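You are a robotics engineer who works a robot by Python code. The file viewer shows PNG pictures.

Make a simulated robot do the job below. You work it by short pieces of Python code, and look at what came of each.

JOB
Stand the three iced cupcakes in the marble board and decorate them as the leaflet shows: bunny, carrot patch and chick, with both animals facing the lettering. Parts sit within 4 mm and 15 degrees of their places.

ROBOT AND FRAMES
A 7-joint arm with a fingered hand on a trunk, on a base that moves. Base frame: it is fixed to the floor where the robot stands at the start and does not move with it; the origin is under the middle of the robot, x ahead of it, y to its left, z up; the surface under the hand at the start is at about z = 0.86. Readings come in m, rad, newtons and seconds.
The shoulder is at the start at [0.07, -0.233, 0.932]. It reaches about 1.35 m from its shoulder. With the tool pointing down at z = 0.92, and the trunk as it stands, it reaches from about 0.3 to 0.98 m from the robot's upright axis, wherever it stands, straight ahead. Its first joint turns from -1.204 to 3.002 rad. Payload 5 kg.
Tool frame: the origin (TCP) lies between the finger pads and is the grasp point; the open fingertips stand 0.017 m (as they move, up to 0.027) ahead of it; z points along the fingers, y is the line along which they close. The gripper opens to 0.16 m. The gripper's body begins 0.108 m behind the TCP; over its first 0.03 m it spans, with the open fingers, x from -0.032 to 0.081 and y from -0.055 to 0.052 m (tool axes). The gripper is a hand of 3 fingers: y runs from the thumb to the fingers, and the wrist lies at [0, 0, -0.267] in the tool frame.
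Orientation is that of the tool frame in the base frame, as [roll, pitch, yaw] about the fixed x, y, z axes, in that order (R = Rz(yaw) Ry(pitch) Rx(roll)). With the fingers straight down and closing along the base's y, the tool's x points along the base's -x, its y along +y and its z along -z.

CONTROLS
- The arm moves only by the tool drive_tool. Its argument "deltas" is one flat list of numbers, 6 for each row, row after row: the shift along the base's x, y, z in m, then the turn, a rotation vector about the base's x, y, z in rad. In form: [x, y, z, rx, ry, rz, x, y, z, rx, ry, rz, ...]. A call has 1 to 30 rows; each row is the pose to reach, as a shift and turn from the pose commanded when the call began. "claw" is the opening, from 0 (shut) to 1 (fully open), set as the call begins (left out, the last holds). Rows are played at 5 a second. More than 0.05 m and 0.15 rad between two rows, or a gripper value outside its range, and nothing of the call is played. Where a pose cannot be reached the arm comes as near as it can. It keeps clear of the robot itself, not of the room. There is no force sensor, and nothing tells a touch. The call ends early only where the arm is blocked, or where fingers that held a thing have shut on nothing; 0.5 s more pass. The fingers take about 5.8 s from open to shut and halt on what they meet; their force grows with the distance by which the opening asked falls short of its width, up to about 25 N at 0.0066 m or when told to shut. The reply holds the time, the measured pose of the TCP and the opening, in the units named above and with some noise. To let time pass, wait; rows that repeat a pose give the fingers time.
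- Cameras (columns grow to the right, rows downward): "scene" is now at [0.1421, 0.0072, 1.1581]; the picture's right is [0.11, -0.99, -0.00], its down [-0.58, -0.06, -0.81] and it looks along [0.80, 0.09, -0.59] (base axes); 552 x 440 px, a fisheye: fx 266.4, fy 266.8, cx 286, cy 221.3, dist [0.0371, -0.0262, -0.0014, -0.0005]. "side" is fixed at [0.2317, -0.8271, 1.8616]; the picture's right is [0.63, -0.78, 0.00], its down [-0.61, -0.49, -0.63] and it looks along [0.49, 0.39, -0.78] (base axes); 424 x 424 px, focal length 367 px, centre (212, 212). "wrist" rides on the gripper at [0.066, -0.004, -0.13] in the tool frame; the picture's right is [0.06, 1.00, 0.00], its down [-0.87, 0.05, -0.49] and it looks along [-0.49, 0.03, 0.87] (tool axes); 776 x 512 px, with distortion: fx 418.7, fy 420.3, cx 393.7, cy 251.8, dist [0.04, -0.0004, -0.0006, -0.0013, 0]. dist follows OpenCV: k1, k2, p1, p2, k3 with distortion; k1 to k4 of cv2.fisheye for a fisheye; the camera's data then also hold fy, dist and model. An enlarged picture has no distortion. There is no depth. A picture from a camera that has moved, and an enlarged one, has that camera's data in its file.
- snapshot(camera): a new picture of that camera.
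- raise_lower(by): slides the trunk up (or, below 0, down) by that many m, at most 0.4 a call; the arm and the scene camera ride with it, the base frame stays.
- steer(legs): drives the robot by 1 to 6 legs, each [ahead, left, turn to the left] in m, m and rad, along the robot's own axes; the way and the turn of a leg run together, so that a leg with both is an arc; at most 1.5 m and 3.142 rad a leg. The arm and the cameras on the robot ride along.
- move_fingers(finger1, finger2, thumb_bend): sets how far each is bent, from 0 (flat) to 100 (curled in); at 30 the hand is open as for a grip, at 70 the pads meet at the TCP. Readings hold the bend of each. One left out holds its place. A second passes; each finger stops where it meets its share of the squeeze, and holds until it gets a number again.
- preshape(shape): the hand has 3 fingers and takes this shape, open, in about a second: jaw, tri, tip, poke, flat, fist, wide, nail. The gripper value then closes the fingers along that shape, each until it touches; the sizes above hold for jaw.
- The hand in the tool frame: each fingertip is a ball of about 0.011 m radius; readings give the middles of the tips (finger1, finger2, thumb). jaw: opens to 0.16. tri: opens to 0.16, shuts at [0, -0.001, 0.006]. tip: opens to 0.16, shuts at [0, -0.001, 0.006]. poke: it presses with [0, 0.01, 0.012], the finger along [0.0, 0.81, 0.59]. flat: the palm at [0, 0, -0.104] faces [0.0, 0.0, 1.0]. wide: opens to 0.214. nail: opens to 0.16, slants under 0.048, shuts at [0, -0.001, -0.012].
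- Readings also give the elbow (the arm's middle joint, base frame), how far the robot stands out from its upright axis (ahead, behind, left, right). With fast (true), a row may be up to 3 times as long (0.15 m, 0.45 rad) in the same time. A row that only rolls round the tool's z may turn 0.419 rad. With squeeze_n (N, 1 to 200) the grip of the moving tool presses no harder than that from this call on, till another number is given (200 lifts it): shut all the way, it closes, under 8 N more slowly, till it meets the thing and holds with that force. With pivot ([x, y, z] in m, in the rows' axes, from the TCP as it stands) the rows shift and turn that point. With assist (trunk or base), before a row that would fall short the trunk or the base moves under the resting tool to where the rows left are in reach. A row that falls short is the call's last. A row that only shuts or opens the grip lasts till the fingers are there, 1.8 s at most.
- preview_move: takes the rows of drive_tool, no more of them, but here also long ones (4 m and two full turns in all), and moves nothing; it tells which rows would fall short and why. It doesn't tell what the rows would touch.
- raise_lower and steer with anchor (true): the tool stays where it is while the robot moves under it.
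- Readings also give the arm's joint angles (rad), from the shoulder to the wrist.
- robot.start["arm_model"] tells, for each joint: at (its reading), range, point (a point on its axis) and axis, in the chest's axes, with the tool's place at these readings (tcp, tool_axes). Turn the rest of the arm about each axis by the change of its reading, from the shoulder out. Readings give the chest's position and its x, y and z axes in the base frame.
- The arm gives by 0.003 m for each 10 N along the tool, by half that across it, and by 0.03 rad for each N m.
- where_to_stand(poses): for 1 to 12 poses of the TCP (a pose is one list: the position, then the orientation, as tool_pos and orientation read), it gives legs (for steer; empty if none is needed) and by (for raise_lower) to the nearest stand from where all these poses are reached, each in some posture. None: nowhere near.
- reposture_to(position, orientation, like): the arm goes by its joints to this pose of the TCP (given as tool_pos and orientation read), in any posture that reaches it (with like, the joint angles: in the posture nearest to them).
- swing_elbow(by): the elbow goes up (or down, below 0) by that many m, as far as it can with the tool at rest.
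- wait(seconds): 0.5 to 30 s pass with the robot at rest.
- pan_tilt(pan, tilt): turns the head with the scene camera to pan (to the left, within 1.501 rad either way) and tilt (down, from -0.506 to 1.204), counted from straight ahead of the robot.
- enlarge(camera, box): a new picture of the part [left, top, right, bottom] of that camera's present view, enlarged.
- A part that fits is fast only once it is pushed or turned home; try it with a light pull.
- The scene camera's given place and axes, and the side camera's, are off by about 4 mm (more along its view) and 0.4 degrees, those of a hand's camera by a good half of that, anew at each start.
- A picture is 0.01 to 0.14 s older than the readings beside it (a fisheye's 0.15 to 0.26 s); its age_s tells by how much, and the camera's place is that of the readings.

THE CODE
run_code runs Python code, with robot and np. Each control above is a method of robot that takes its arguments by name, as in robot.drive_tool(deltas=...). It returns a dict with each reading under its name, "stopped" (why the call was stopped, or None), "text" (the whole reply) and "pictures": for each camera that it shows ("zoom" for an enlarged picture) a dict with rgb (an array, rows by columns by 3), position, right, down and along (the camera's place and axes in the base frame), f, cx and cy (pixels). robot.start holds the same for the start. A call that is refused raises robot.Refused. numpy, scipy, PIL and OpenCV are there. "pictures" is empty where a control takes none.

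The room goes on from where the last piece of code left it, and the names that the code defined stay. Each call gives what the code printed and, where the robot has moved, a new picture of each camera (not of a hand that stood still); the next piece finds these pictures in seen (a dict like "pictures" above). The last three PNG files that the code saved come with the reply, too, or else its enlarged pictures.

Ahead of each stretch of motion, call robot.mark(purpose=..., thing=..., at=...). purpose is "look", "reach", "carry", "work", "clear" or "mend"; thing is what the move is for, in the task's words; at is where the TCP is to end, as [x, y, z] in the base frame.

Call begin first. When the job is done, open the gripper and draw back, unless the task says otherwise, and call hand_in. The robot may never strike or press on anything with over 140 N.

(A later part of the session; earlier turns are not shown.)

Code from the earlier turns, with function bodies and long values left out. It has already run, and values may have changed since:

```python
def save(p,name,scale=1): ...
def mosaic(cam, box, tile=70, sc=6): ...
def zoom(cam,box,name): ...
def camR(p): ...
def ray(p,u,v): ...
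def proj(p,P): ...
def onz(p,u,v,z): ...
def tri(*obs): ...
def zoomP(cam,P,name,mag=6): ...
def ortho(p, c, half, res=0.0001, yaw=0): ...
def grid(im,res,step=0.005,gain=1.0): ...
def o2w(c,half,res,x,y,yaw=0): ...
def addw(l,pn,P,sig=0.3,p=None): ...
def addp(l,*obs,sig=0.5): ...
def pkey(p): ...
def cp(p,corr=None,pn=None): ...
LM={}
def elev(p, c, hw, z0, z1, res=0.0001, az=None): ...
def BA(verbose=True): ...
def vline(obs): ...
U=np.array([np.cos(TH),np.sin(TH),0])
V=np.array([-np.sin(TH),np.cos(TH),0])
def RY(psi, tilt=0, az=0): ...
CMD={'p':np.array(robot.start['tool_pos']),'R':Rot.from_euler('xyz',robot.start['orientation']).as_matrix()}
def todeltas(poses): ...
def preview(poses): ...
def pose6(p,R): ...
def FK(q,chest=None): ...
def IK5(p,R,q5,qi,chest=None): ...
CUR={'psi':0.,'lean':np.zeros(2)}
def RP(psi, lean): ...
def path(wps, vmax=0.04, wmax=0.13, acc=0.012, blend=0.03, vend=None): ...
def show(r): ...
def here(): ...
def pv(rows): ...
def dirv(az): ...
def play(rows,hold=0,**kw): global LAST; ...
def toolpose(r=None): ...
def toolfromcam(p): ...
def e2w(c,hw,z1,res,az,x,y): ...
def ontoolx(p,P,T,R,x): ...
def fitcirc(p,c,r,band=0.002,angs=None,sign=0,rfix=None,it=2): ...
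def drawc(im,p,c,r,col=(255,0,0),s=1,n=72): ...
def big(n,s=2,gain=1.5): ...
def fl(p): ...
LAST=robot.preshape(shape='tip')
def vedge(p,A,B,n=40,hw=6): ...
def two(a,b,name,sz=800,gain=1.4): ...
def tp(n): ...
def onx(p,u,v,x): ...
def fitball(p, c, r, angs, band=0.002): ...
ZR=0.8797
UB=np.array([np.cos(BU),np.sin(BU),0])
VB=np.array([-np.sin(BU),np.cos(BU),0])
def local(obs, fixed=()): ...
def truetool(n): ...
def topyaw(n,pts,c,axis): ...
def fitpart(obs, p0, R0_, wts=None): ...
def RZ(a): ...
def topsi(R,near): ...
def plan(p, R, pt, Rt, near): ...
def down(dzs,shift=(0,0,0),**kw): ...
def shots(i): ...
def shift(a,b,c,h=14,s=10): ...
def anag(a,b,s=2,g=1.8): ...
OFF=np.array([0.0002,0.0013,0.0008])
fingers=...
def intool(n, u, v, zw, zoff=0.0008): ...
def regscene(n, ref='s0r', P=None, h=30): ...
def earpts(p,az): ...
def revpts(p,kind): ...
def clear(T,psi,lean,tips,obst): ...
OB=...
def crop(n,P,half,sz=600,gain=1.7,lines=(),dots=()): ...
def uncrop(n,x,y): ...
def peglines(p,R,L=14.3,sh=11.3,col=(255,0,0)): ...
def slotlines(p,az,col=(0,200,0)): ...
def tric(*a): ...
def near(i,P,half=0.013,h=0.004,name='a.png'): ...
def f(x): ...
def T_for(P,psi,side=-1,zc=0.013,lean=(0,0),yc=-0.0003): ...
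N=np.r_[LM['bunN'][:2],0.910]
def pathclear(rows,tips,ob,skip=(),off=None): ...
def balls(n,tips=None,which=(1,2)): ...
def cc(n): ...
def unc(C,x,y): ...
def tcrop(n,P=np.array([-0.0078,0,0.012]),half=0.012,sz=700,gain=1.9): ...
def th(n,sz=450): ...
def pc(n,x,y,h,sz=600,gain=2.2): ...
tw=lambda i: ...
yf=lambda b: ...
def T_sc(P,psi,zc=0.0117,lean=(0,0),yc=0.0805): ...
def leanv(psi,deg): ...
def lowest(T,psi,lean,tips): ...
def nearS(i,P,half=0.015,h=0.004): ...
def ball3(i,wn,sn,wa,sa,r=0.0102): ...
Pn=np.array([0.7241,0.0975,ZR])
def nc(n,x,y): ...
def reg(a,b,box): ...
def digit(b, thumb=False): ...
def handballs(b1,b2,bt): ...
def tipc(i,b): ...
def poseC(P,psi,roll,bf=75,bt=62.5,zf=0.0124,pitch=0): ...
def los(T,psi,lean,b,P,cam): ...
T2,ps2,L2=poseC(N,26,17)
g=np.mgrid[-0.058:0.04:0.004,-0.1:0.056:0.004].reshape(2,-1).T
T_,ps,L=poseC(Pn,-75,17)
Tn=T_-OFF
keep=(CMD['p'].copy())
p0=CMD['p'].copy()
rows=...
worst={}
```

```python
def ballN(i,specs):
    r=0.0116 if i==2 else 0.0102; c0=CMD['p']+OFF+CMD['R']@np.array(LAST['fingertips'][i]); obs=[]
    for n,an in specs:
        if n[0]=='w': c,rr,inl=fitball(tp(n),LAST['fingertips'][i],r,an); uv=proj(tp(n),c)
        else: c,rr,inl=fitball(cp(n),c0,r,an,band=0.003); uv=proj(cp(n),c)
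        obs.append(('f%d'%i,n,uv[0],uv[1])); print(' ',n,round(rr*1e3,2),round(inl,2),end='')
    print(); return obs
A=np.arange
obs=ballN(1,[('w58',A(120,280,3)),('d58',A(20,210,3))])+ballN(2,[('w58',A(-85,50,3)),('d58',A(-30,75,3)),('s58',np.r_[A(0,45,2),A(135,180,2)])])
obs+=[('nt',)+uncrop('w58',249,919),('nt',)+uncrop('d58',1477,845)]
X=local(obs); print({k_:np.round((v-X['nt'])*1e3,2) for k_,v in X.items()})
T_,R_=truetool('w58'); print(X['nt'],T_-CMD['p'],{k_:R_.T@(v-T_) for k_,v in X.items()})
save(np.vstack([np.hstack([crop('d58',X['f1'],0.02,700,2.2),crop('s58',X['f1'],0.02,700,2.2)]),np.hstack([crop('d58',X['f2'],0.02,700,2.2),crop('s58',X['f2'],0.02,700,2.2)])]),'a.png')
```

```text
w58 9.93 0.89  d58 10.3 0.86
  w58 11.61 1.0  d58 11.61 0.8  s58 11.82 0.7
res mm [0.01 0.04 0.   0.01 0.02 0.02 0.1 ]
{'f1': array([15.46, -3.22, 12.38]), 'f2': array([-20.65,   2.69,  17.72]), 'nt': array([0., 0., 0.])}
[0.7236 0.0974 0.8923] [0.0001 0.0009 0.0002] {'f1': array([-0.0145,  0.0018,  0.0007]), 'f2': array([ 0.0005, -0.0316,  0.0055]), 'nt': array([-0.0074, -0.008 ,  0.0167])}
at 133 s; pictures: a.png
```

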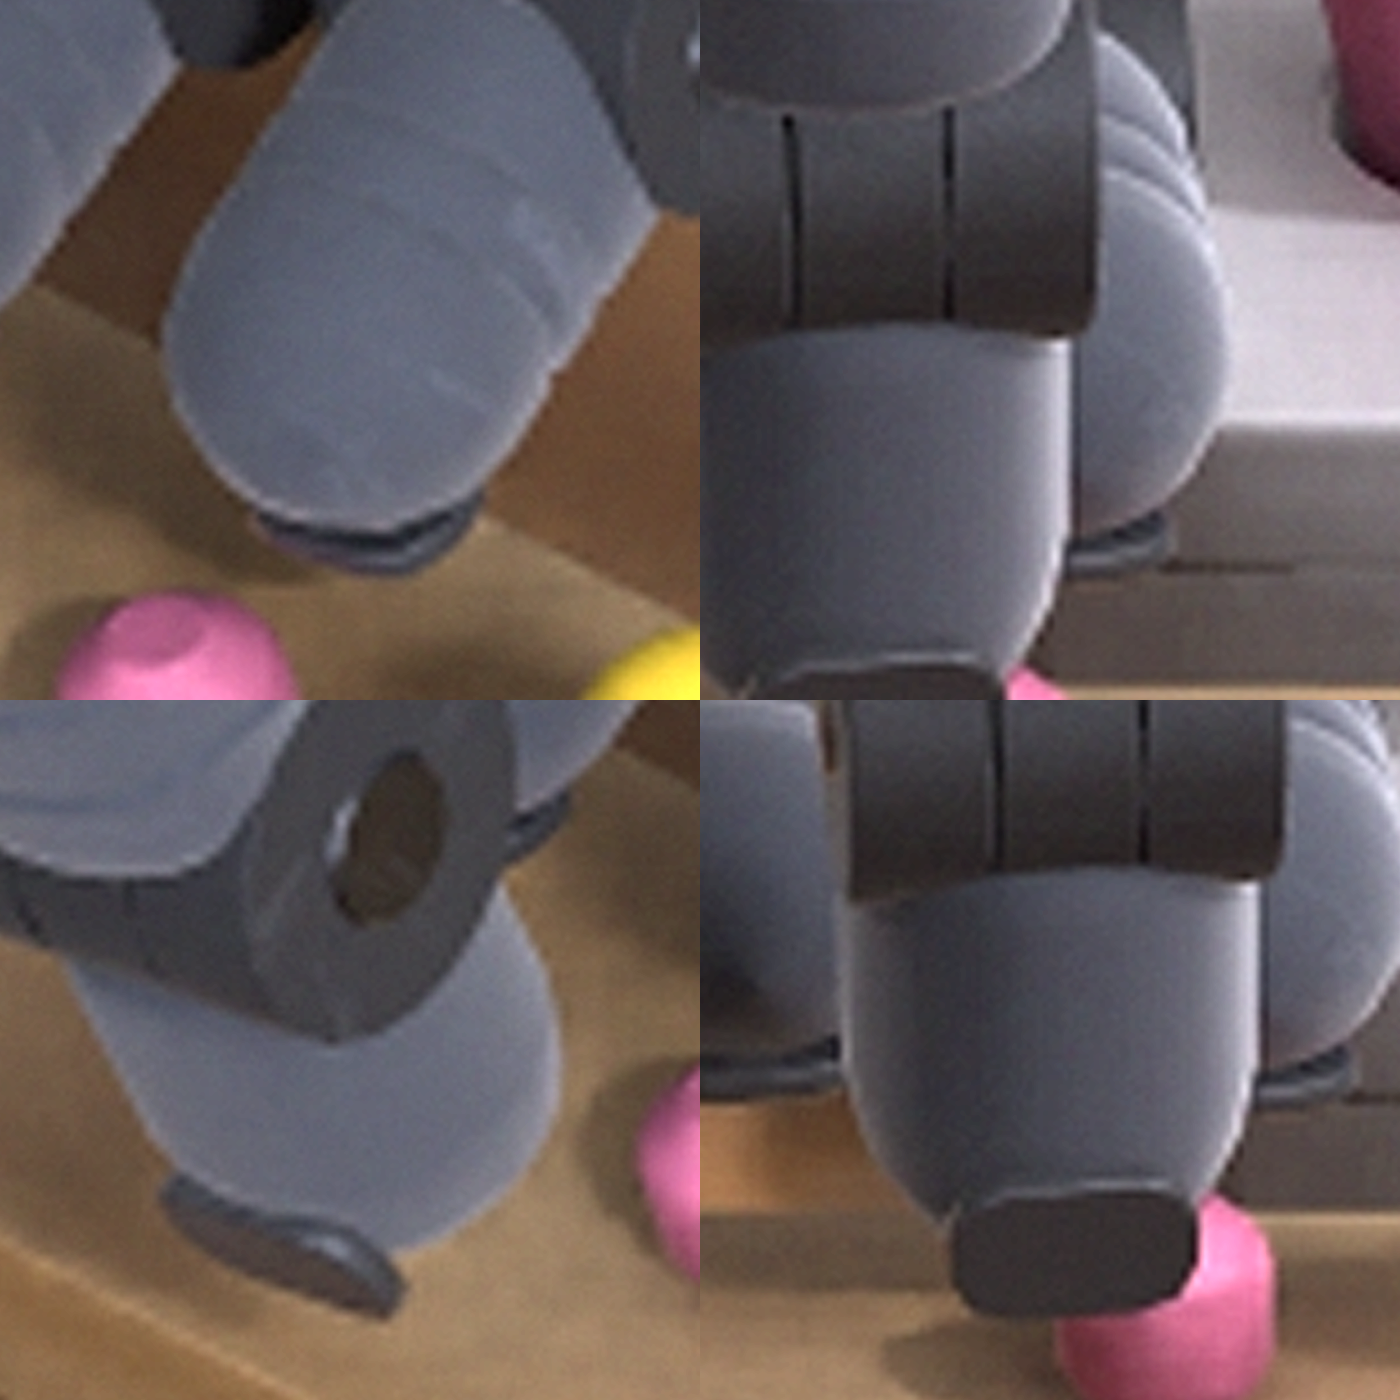

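```python
Wp=CMD['p']+CMD['R']@np.array([0,0,-0.267]); print(Wp,'to wall',0.0775-(Wp-LM['holeL'])@U)
zoomP('scene',Wp,'s58w',3.5); zoomP('side',Wp,'d58w',3.5)
dots=[(Wp,(255,0,0))]+[(Wp+U*d,(0,255,0)) for d in (0.02,0.04,0.06)]+[(Wp+V*d,(0,255,255)) for d in (0.02,0.04,0.06,0.08,0.10)]+[(Wp+[0,0,d],(255,255,0)) for d in (0.02,0.04,0.06)]
save(np.hstack([crop('s58w',Wp,0.16,900,1.8,dots=dots),crop('d58w',Wp,0.16,900,1.6,dots=dots)]),'a.png')
print(robot.start['arm_model'])
```

```text
[0.8092 0.1271 1.1611] to wall 0.10528076575929321
{'at': [2.76076, 0.21607, -2.32565, 1.49871, -1.46119, 1.14598, 0.86848], 'range': [[-1.15192, 2.96706], [-0.40143, 2.56563], [-2.56563, 2.56563], [0.03491, 2.51327], [-1.46608, 1.46608], [-2.00713, 2.00713], [-3.00197, 3.00197]], 'point': [[0.0668, -0.143, 0.0011], [0.0668, -0.2309, 0.0013], [0.1274, -0.2667, 0.1544], [0.2951, -0.3233, 0.5074], [0.6116, -0.0388, 0.5235], [0.6773, -0.0944, 0.4853], [0.6776, -0.0946, 0.4303]], 'axis': [[0.0, -1.0, 0.0024], [0.9296, -0.0009, -0.3685], [0.36, -0.2121, 0.9085], [-0.623, 0.6702, 0.4033], [0.309, -0.2628, 0.914], [0.6461, 0.7632, 0.001], [0.0061, -0.0038, -1.0]], 'slides': [False, False, False, False, False, False, False], 'tcp': [0.6789, -0.0954, 0.2186], 'tool_axes': [[-1.0, 0.0003, -0.0061], [0.0003, 1.0, -0.0038], [0.0061, -0.0038, -1.0]]}
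at 133 s; pictures: a.png
```

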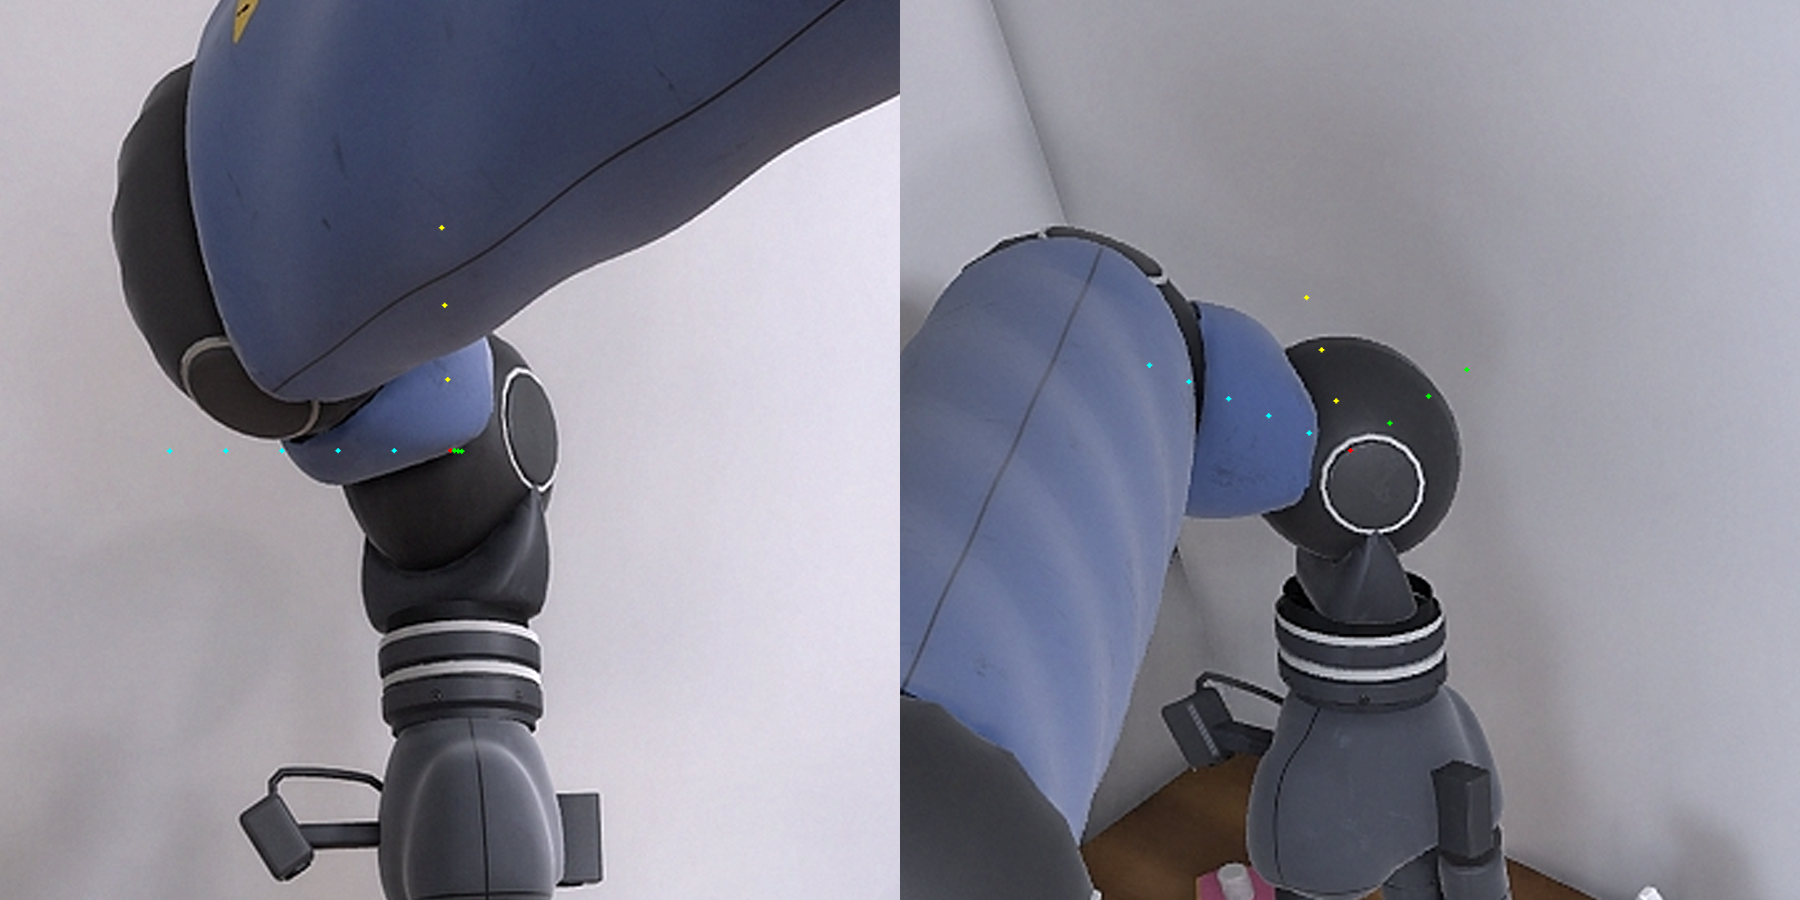

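```python
Pn=np.array([0.7236,0.0974,ZR]); OB['nose']=revpts(Pn,'nose')
fingers(finger1=79.5,finger2=77.5,thumb_bend=58)
near(59,Pn+[0,0,0.003],half=0.02)
obs=ballN(1,[('w59',A(120,280,3)),('d59',A(20,210,3))])+ballN(2,[('w59',A(-70,40,3)),('d59',A(-30,75,3)),('s59',np.r_[A(0,45,2),A(135,180,2)])])
X=local(obs); T_,R_=truetool('w59'); TI={k_:R_.T@(v-T_) for k_,v in X.items()}; print(T_-CMD['p'],TI)
```

```text
t 133.7 stopped None pos [0.7323, 0.1079, 0.907] err mm [-1.5  1.   1.2] rot deg [-0.03  0.1  -0.09] w 0.0217
  tips [[0.0148, -0.0068, -0.0081], [-0.0155, -0.0038, -0.0034], [0.0, -0.0384, 0.0046]] bend [79.0, 77.0, 57.0] q [2.395, -0.112, -2.304, 1.328, -1.286, 1.236, 2.445] elbow [0.466, -0.1427, 1.324] chest [0.0041, -0.0005, 0.9314]
  w59 10.47 0.78  d59 10.31 0.78
  w59 11.48 0.97  d59 11.85 0.83  s59 11.84 0.74
res mm [0.02 0.09 0.   0.01 0.01]
[-0.0004  0.0011  0.0001] {'f1': array([-0.0145, -0.0036, -0.0038]), 'f2': array([ 0.0006, -0.0373,  0.0054])}
at 134 s; pictures: scene, wrist, side, a.png
```

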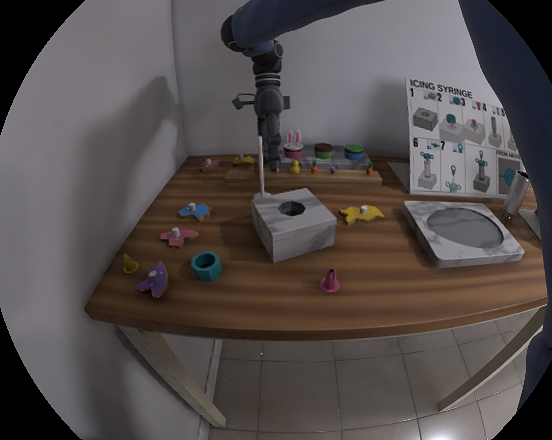

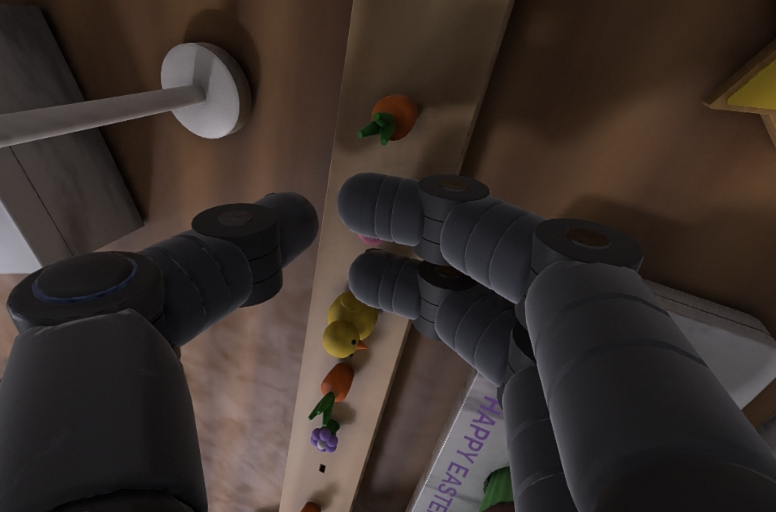

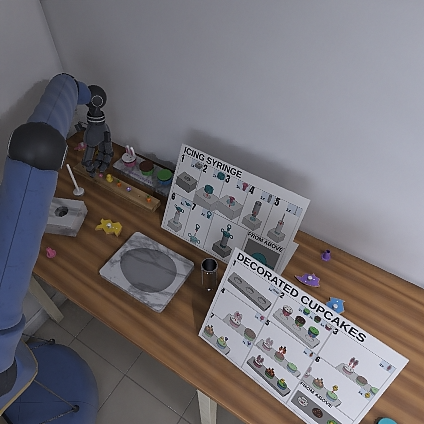

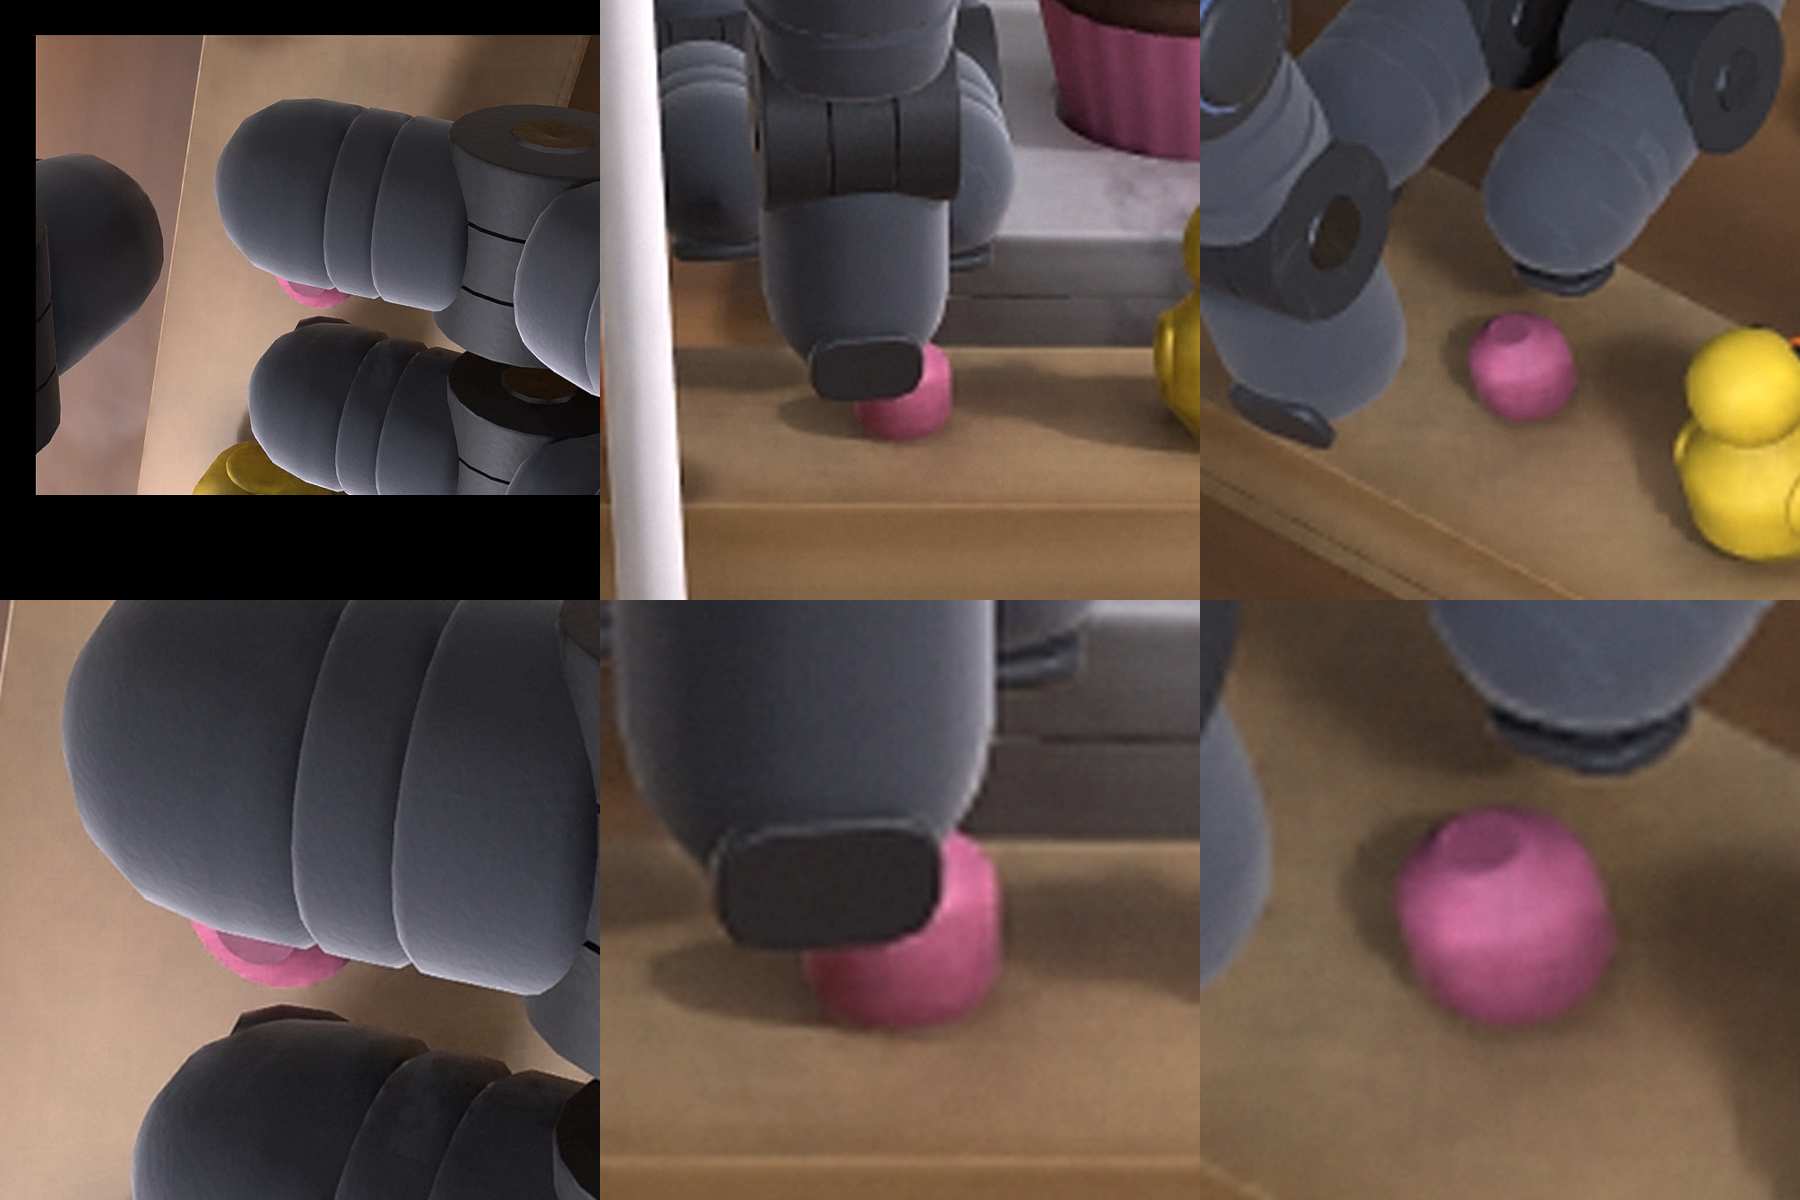

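```python
FG=np.array([-0.0145,-0.0059,-0.006]); TG=np.array([0.0006,-0.0312,0.0054]); MG=TG+(FG-TG)*0.52
def poseG(P,psi,roll,zt=0.0134):
    L=roll*dirv(90+psi)[:2]; R=RP(psi,L); return np.r_[P[:2]-(R@MG)[:2],P[2]+zt-(R@TG)[2]],psi,L
OFFC=np.array([-0.0002,0.001,0.0004])
T_,ps,L=poseG(Pn,-74,27); Tn=T_-OFFC; R=RP(ps,L)
print({k_:np.round((T_+R@v-Pn)*1e3,1) for k_,v in dict(FG=FG,TG=TG,**TI).items()})
Wp=T_+R@np.array([0,0,-0.267]); print('wrist to wall',0.0775-(Wp-LM['holeL'])@U-0.039)
rows=path([(Tn+[0,0,0.013],ps,L),(Tn+[0,0,0.004],ps,L)],vmax=0.012,wmax=0.06,acc=0.005,blend=0.006)
c=pathclear(rows,(79,77,57.5),OB,off=OFFC); print(len(rows),c); pv(rows)
assert min(v[0] for v in c.values())>0.9
robot.mark(purpose='reach',thing='bunny nose',at=fl(Tn))
play(rows)
def nearC(i,P,half=0.02,h=0.004):
    zoom('wrist',[255,160,425,300],'w%s'%i); zoomP('scene',P+[0,0,0.015],'s%s'%i,12); zoomP('side',P+[0,0,0.02],'d%s'%i,14)
    save(np.vstack([np.hstack([crop(c+str(i),P+[0,0,hh],hf) for c in'wsd']) for hf,hh in((0.04,0.015),(half,h))]),'a.png')
nearC(60,Pn+[0,0,0.005])
```

```text
{'FG': array([14.8, -3.3, 12.1]), 'TG': array([-16. ,   3.6,  13.4]), 'f1': array([15.8, -3. ,  9. ]), 'f2': array([-21.3,   2.1,  16.1])}
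wrist to wall 0.02077489577957662
6 {'car1': (8.6, 'f1distal', 1), 'chick': (21.6, 'f2nail', 4), 'nose': (0.5, 'f2nail', 4), 'rack': (2.3, 'f2nail', 5), 'board': (7.7, 'f2mid', 5), 'bunny': (18.0, 'f2PIP', 5), 'wall': (4.8, 'wrist', 4)}
6 rows: would fall short: row 5, 6 (row 5: joint 3 at its end (1 is at the shoulder); short by 0.01 m and 0.052 rad; another posture of the arm reaches the last pose; with assist the robot looks for a place from which the rows are in reach)
Traceback (most recent call last):
  File "code112", line 10, in <module>
    assert min(v[0] for v in c.values())>0.9
           ^^^^^^^^^^^^^^^^^^^^^^^^^^^^^^^^^
AssertionError
at 134 s; pictures: scene, wrist, side
```

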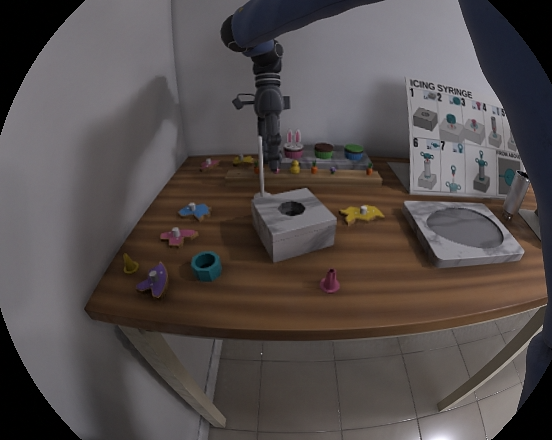

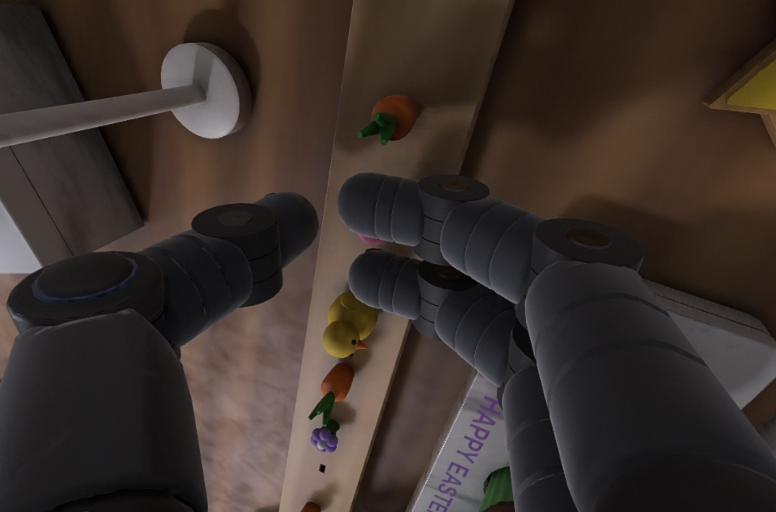

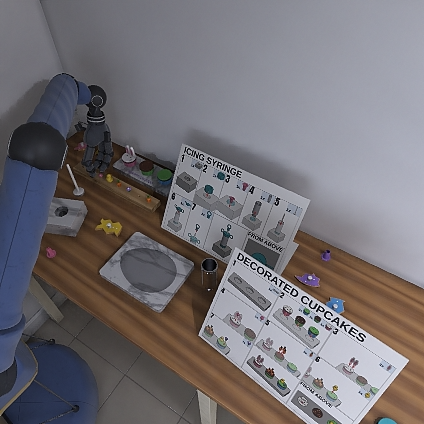

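```python
for ps_,ro in ((-74,23),(-74,24.5),(-68,24),(-68,25.5),(-64,25),(-64,27)):
    T_,ps,L=poseG(Pn,ps_,ro); rows=path([(T_+[0,0,0.013],ps,L),(T_-[0,0,0.002],ps,L)],vmax=0.012,wmax=0.04,acc=0.005,blend=0.006)
    print(ps_,ro,{k_:v for k_,v in clear(T_,ps,L,(81,78.5,58),OB).items() if k_ in('car1','board','bunny')}); pv(rows)
T2,ps2,L2=poseG(N,26,25); rows=path([(T2+[0,0,0.06],ps2,L2),(T2,ps2,L2)]); pv(rows)
for ps_ in (22,27,32): print(clear(*poseG(N,ps_,25),(81,78.5,60),OB))
```

```text
-74 23 {'bunny': (18.7, 'f2PIP'), 'car1': (9.4, 'f1distal'), 'board': (9.8, 'f2mid')}
6 rows: every row is in reach
-74 24.5 {'bunny': (18.3, 'f2PIP'), 'car1': (9.2, 'f1distal'), 'board': (8.4, 'f2mid')}
7 rows: every row is in reach
-68 24 {'car1': (7.5, 'f1distal'), 'board': (8.6, 'f2DIP')}
8 rows: would fall short: row 6, 7, 8 (row 6: joint 3 at its end (1 is at the shoulder); short by 0.007 m and 0.035 rad; the last pose is in reach with the trunk moved by -0.05 m; with assist the robot looks for a place from which the rows are in reach)
-68 25.5 {'car1': (7.2, 'f1distal'), 'board': (7.4, 'f2DIP')}
8 rows: would fall short: row 6, 7, 8 (row 6: joint 3 at its end (1 is at the shoulder); short by 0.007 m and 0.07 rad; the last pose is in reach with the trunk moved by -0.05 m; with assist the robot looks for a place from which the rows are in reach)
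-64 25 {'car1': (6.1, 'f1distal'), 'board': (7.7, 'f2DIP')}
10 rows: would fall short: row 7, 8, 9, 10 (row 7: joint 3 at its end (1 is at the shoulder); short by 0.002 m and 0.052 rad; the last pose is in reach with the trunk moved by -0.05 m; with assist the robot looks for a place from which the rows are in reach)
-64 27 {'car1': (5.7, 'f1distal'), 'board': (6.1, 'f2mid')}
10 rows: would fall short: row 6, 7, 8, 9, 10 (row 6: joint 3 at its end (1 is at the shoulder); short by 0.002 m and 0.052 rad; another posture of the arm reaches the last pose; with assist the robot looks for a place from which the rows are in reach)
19 rows: would fall short: row 14 (row 14: the arm would meet the robot's body; short by 0.008 m and 0.122 rad; another posture of the arm reaches the last pose; with assist the robot looks for a place from which the rows are in reach)
{'earR': (6.1, 'thDIP'), 'bunny': (2.4, 'thdistal'), 'earL': (3.6, 'f2distal')}
{'earR': (4.2, 'thDIP'), 'bunny': (2.5, 'thdistal'), 'earL': (5.2, 'f2distal')}
{'earR': (2.7, 'thDIP'), 'bunny': (2.5, 'thdistal'), 'earL': (6.3, 'f2nail')}
at 134 s; pictures: scene, wrist, side
```

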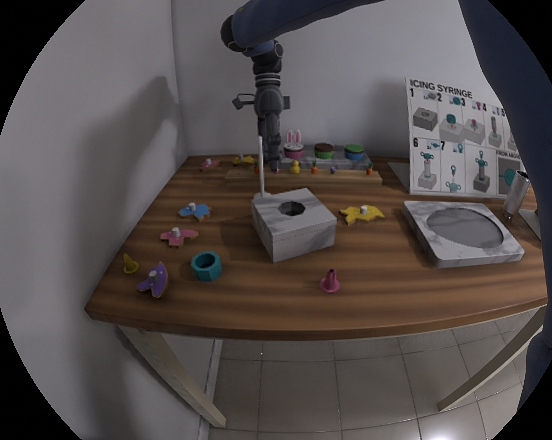

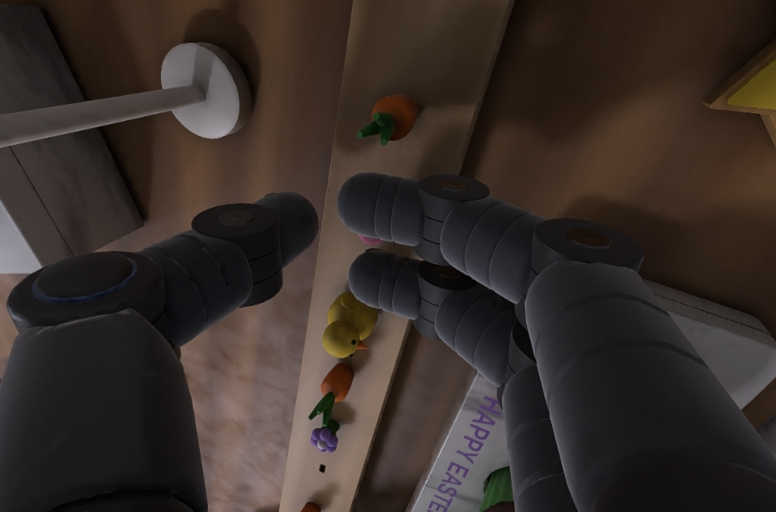

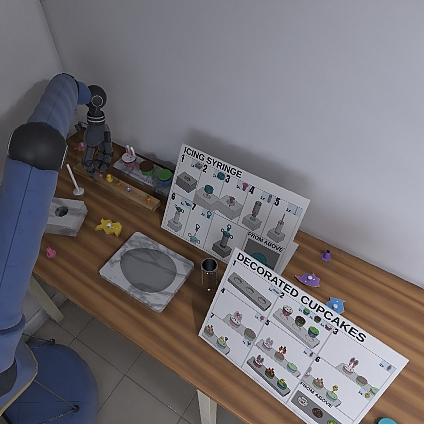

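```python
def pvw(wps):
    r=robot.preview_move(deltas=todeltas([(w[0],RP(w[1],w[2])) for w in wps])); t=r['text'].split('\n')[0]; print(len(wps),'wps:',t); return t.startswith('every')
for ro in (20,22,24,26):
    T_,ps,L=poseG(Pn,-76,min(ro,24)); T2,ps2,L2=poseG(N,26,ro)
    print(ro,end=' '); pvw([(T_,ps,L),(T_+[0,0,0.03],ps,L),(T_+[0,0,0.06],ps,L*0.7),(np.r_[0.78,0.09,0.975],-25,5*dirv(65)[:2]),(T2+[-0.02,0,0.04],ps2,L2*0.8),(T2+[0,0,0.016],ps2,L2),(T2-[0,0,0.002],ps2,L2)])
```

```text
20 7 wps: every row is in reach
22 7 wps: every row is in reach
24 7 wps: would fall short: row 2 (row 2: joint 3 at its end (1 is at the shoulder); short by 0.01 m and 0.0 rad; another posture of the arm reaches the last pose; with assist the robot looks for a place from which the rows are in reach)
26 7 wps: would fall short: row 2, 6 (row 2: joint 3 at its end (1 is at the shoulder); short by 0.01 m and 0.0 rad; another posture of the arm reaches the last pose; with assist the robot looks for a place from which the rows are in reach)
at 134 s; pictures: scene, wrist, side
```

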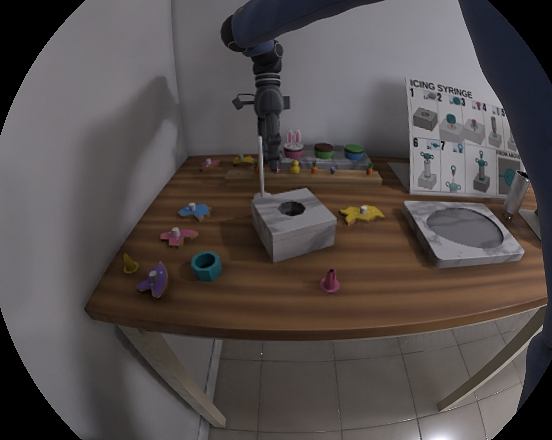

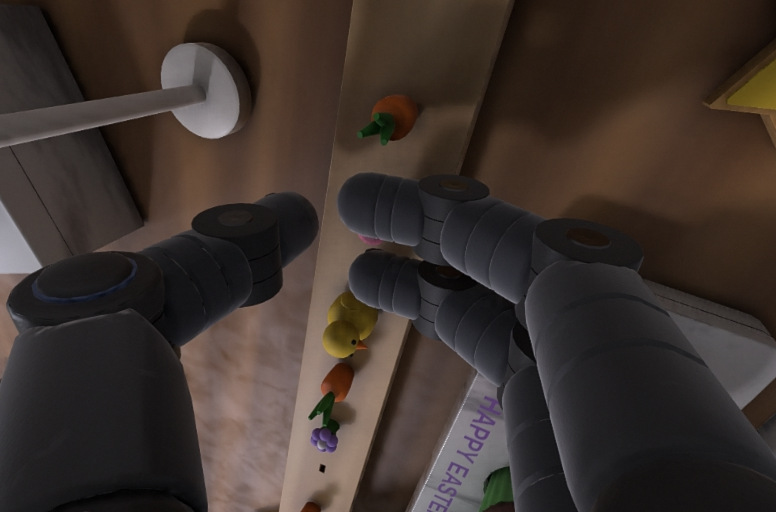

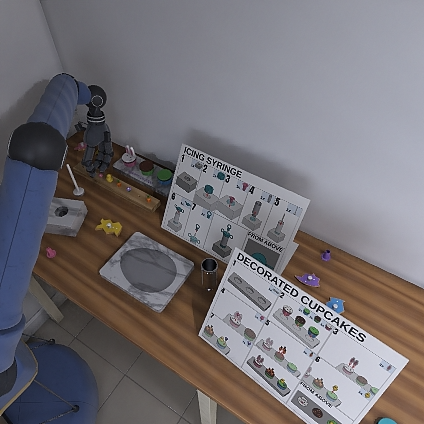

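```python
FG=np.array([-0.0145,-0.0029,-0.0038]); TG=np.array([0.0006,-0.0291,0.0054]); MG=TG+(FG-TG)*0.52
T_,ps,L=poseG(Pn,-76,22,zt=0.0137); Tn=T_-OFFC; R=RP(ps,L)
print({k_:np.round((T_+R@v-Pn)*1e3,1) for k_,v in dict(FG=FG,TG=TG,**TI).items()})
rows=path([(Tn+[0.002,0,0.013],ps,L),(Tn+[0.0007,0,0.0035],ps,L)],vmax=0.012,wmax=0.06,acc=0.005,blend=0.006)
c=pathclear(rows,(79,77,57.5),OB,off=OFFC); print(len(rows),c); assert pv(rows)
robot.mark(purpose='reach',thing='bunny nose',at=fl(Tn))
play(rows)
def nearC(i,P,half=0.02,h=0.004):
    zoom('wrist',[255,160,425,300],'w%s'%i); zoomP('scene',P+[0,0,0.015],'s%s'%i,12); zoomP('side',P+[0,0,0.02],'d%s'%i,14)
    save(np.vstack([np.hstack([crop(c+str(i),P+[0,0,hh],hf) for c in'wsd']) for hf,hh in((0.04,0.015),(half,h))]),'a.png')
nearC(60,Pn+[0,0,0.005])
```

```text
{'FG': array([14.7, -3.8, 12.4]), 'TG': array([-15.9,   4.1,  13.7]), 'f1': array([14. , -3.9, 12.6]), 'f2': array([-23.3,   2.3,  16.7])}
5 {'car1': (9.0, 'f1distal', 0), 'chick': (21.0, 'f2nail', 3), 'nose': (0.4, 'f2nail', 3), 'rack': (5.9, 'f2nail', 4), 'bunny': (18.2, 'f2PIP', 4), 'board': (13.6, 'f2mid', 4)}
5 rows: every row is in reach
t 135.2 stopped None pos [0.7377, 0.1087, 0.8929] err mm [0.8 1.7 2.3] rot deg [0.02 0.4  0.16] w 0.0214
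  tips [[0.0148, -0.0068, -0.0081], [-0.0157, -0.0041, -0.0056], [0.0, -0.0384, 0.0046]] bend [79.0, 77.0, 57.0] q [2.395, -0.204, -2.454, 1.272, -1.234, 1.405, 2.398] elbow [0.4596, -0.0945, 1.3134] chest [0.0042, -0.0003, 0.9319]
  !! joints allow a turn about the tool's z of [0.698, -5.76]
at 135 s; pictures: scene, wrist, side, a.png
```

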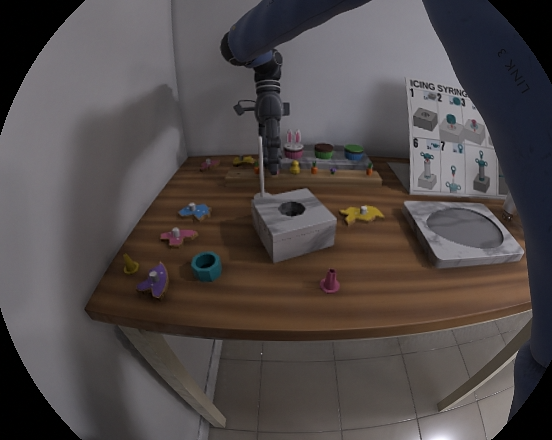

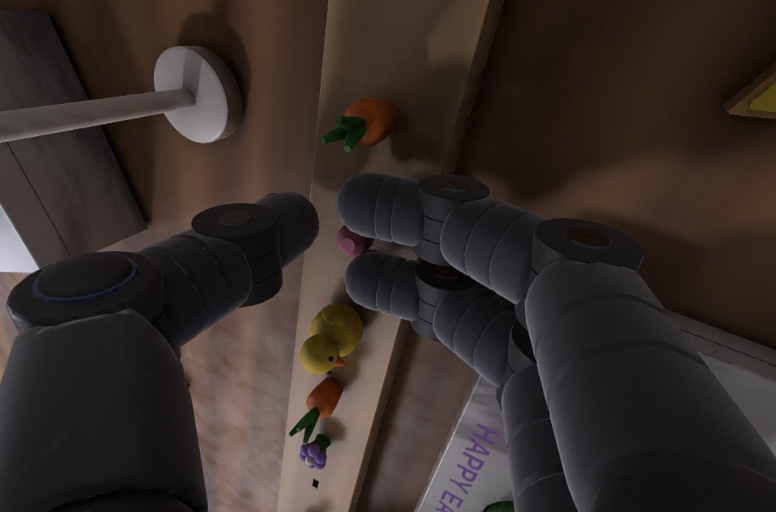

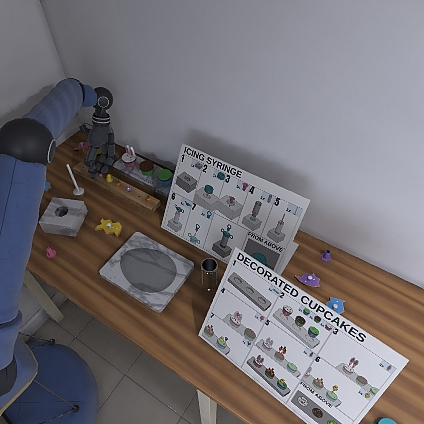

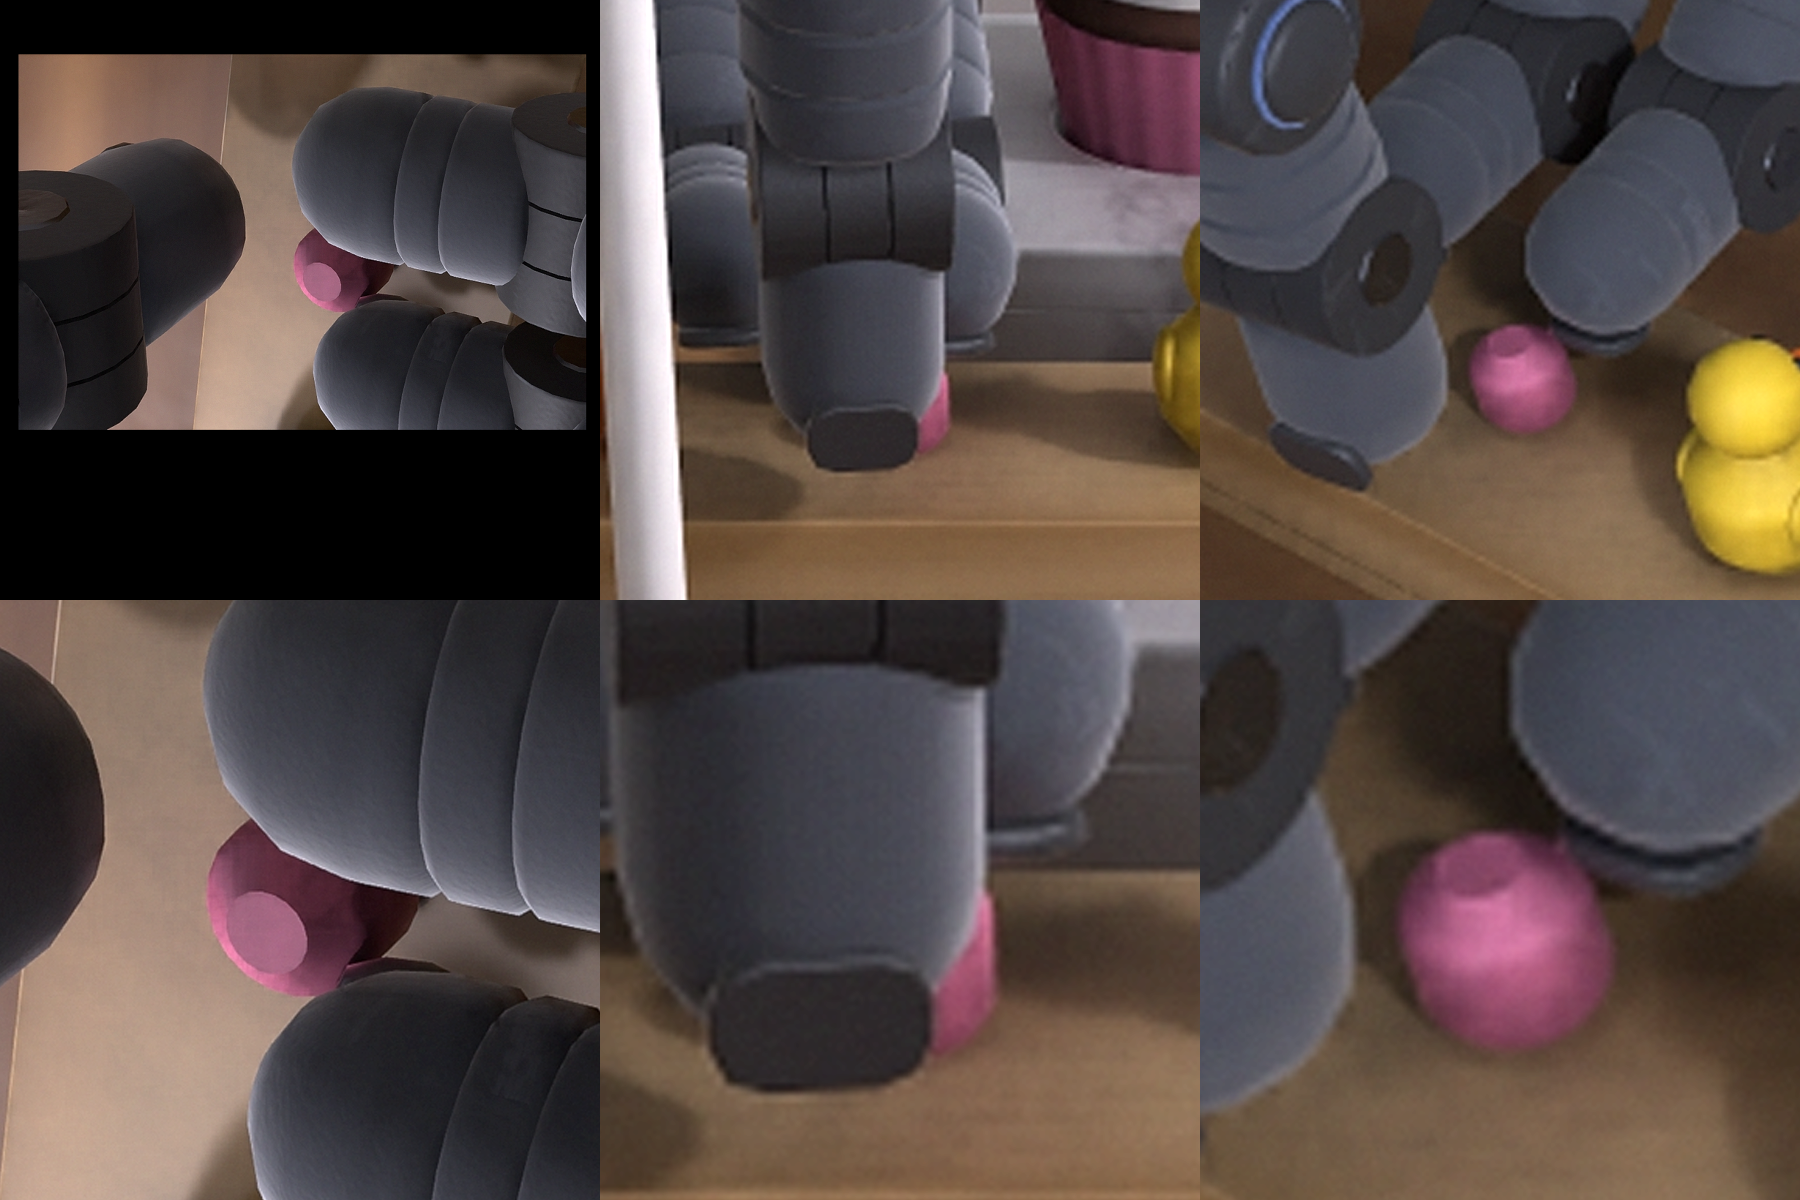

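```python
def meas(i,nw,nd):
    obs=ballN(1,[('w%d'%i,A(130,270,3)),('d%d'%i,A(20,210,3))])+ballN(2,[('w%d'%i,A(-80,50,3)),('d%d'%i,A(-30,75,3)),('s%d'%i,np.r_[A(0,45,2),A(135,180,2)])])
    obs+=[('nt',)+uncrop('w%d'%i,*nw),('nt',)+uncrop('d%d'%i,*nd)]
    X=local(obs); print({k_:np.round((v-X['nt']+[0,0,0.013])*1e3,2) for k_,v in X.items()})
    T_,R_=truetool('w%d'%i); print(X['nt'],T_-CMD['p'],{k_:R_.T@(v-T_) for k_,v in X.items()}); return X
X=meas(60,(266,933),(1477,873))
save(np.hstack([crop('d60',X['f1']-[0.004,0,0.008],0.016,600,2.5),crop('s60',X['f1']-[0,0,0.006],0.016,600,2.5),crop('w60',X['f1']-[0.004,-0.004,0.010],0.016,600,3)]),'a.png')
```

```text
w60 9.97 0.81  d60 10.36 0.83
  w60 11.67 1.0  d60 12.21 0.8  s60 11.88 0.52
res mm [0.08 0.35 0.05 0.19 0.03 0.05 0.22]
{'f1': array([15.13, -3.59, 19.91]), 'f2': array([-21.32,   2.98,  22.59]), 'nt': array([ 0.,  0., 13.])}
[0.7226 0.0969 0.8925] [0.0003 0.0016 0.0027] {'f1': array([-0.015 , -0.0052, -0.0044]), 'f2': array([ 0.0003, -0.0375,  0.0059]), 'nt': array([-0.0078, -0.0154,  0.0072])}
at 135 s; pictures: a.png
```

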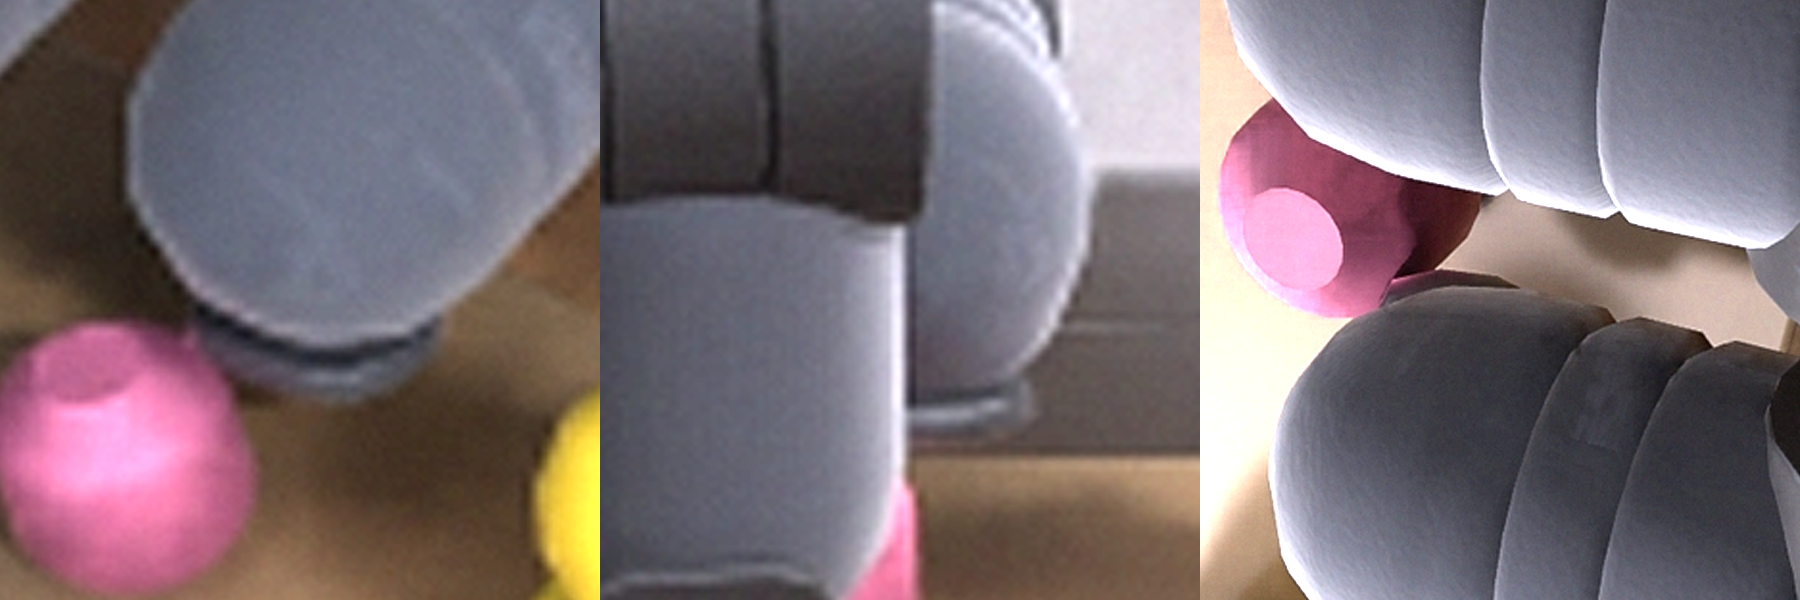

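```python
p0=CMD['p'].copy(); e=dirv(8)
play([np.r_[p0+e*a*1e-3+[0,0,z*1e-3],CUR['psi'],CUR['lean']] for a,z in ((1.6,0.3),(2.0,-2),(1.6,-4.5),(0,-5.2))])
nearC(61,Pn+[0,0,0.005])
```

```text
t 136.5 stopped None pos [0.7358, 0.1094, 0.887] err mm [-1.1  2.4  1.6] rot deg [0.03 0.1  0.16] w 0.0215
  tips [[0.0148, -0.0068, -0.0081], [-0.0145, -0.0042, -0.0047], [0.0, -0.0384, 0.0046]] bend [79.0, 77.0, 57.0] q [2.382, -0.194, -2.436, 1.278, -1.239, 1.384, 2.407] elbow [0.4699, -0.1002, 1.3081] chest [0.0042, -0.0003, 0.9319]
  !! joints allow a turn about the tool's z of [0.698, -5.76]
at 136 s; pictures: scene, wrist, side, a.png
```

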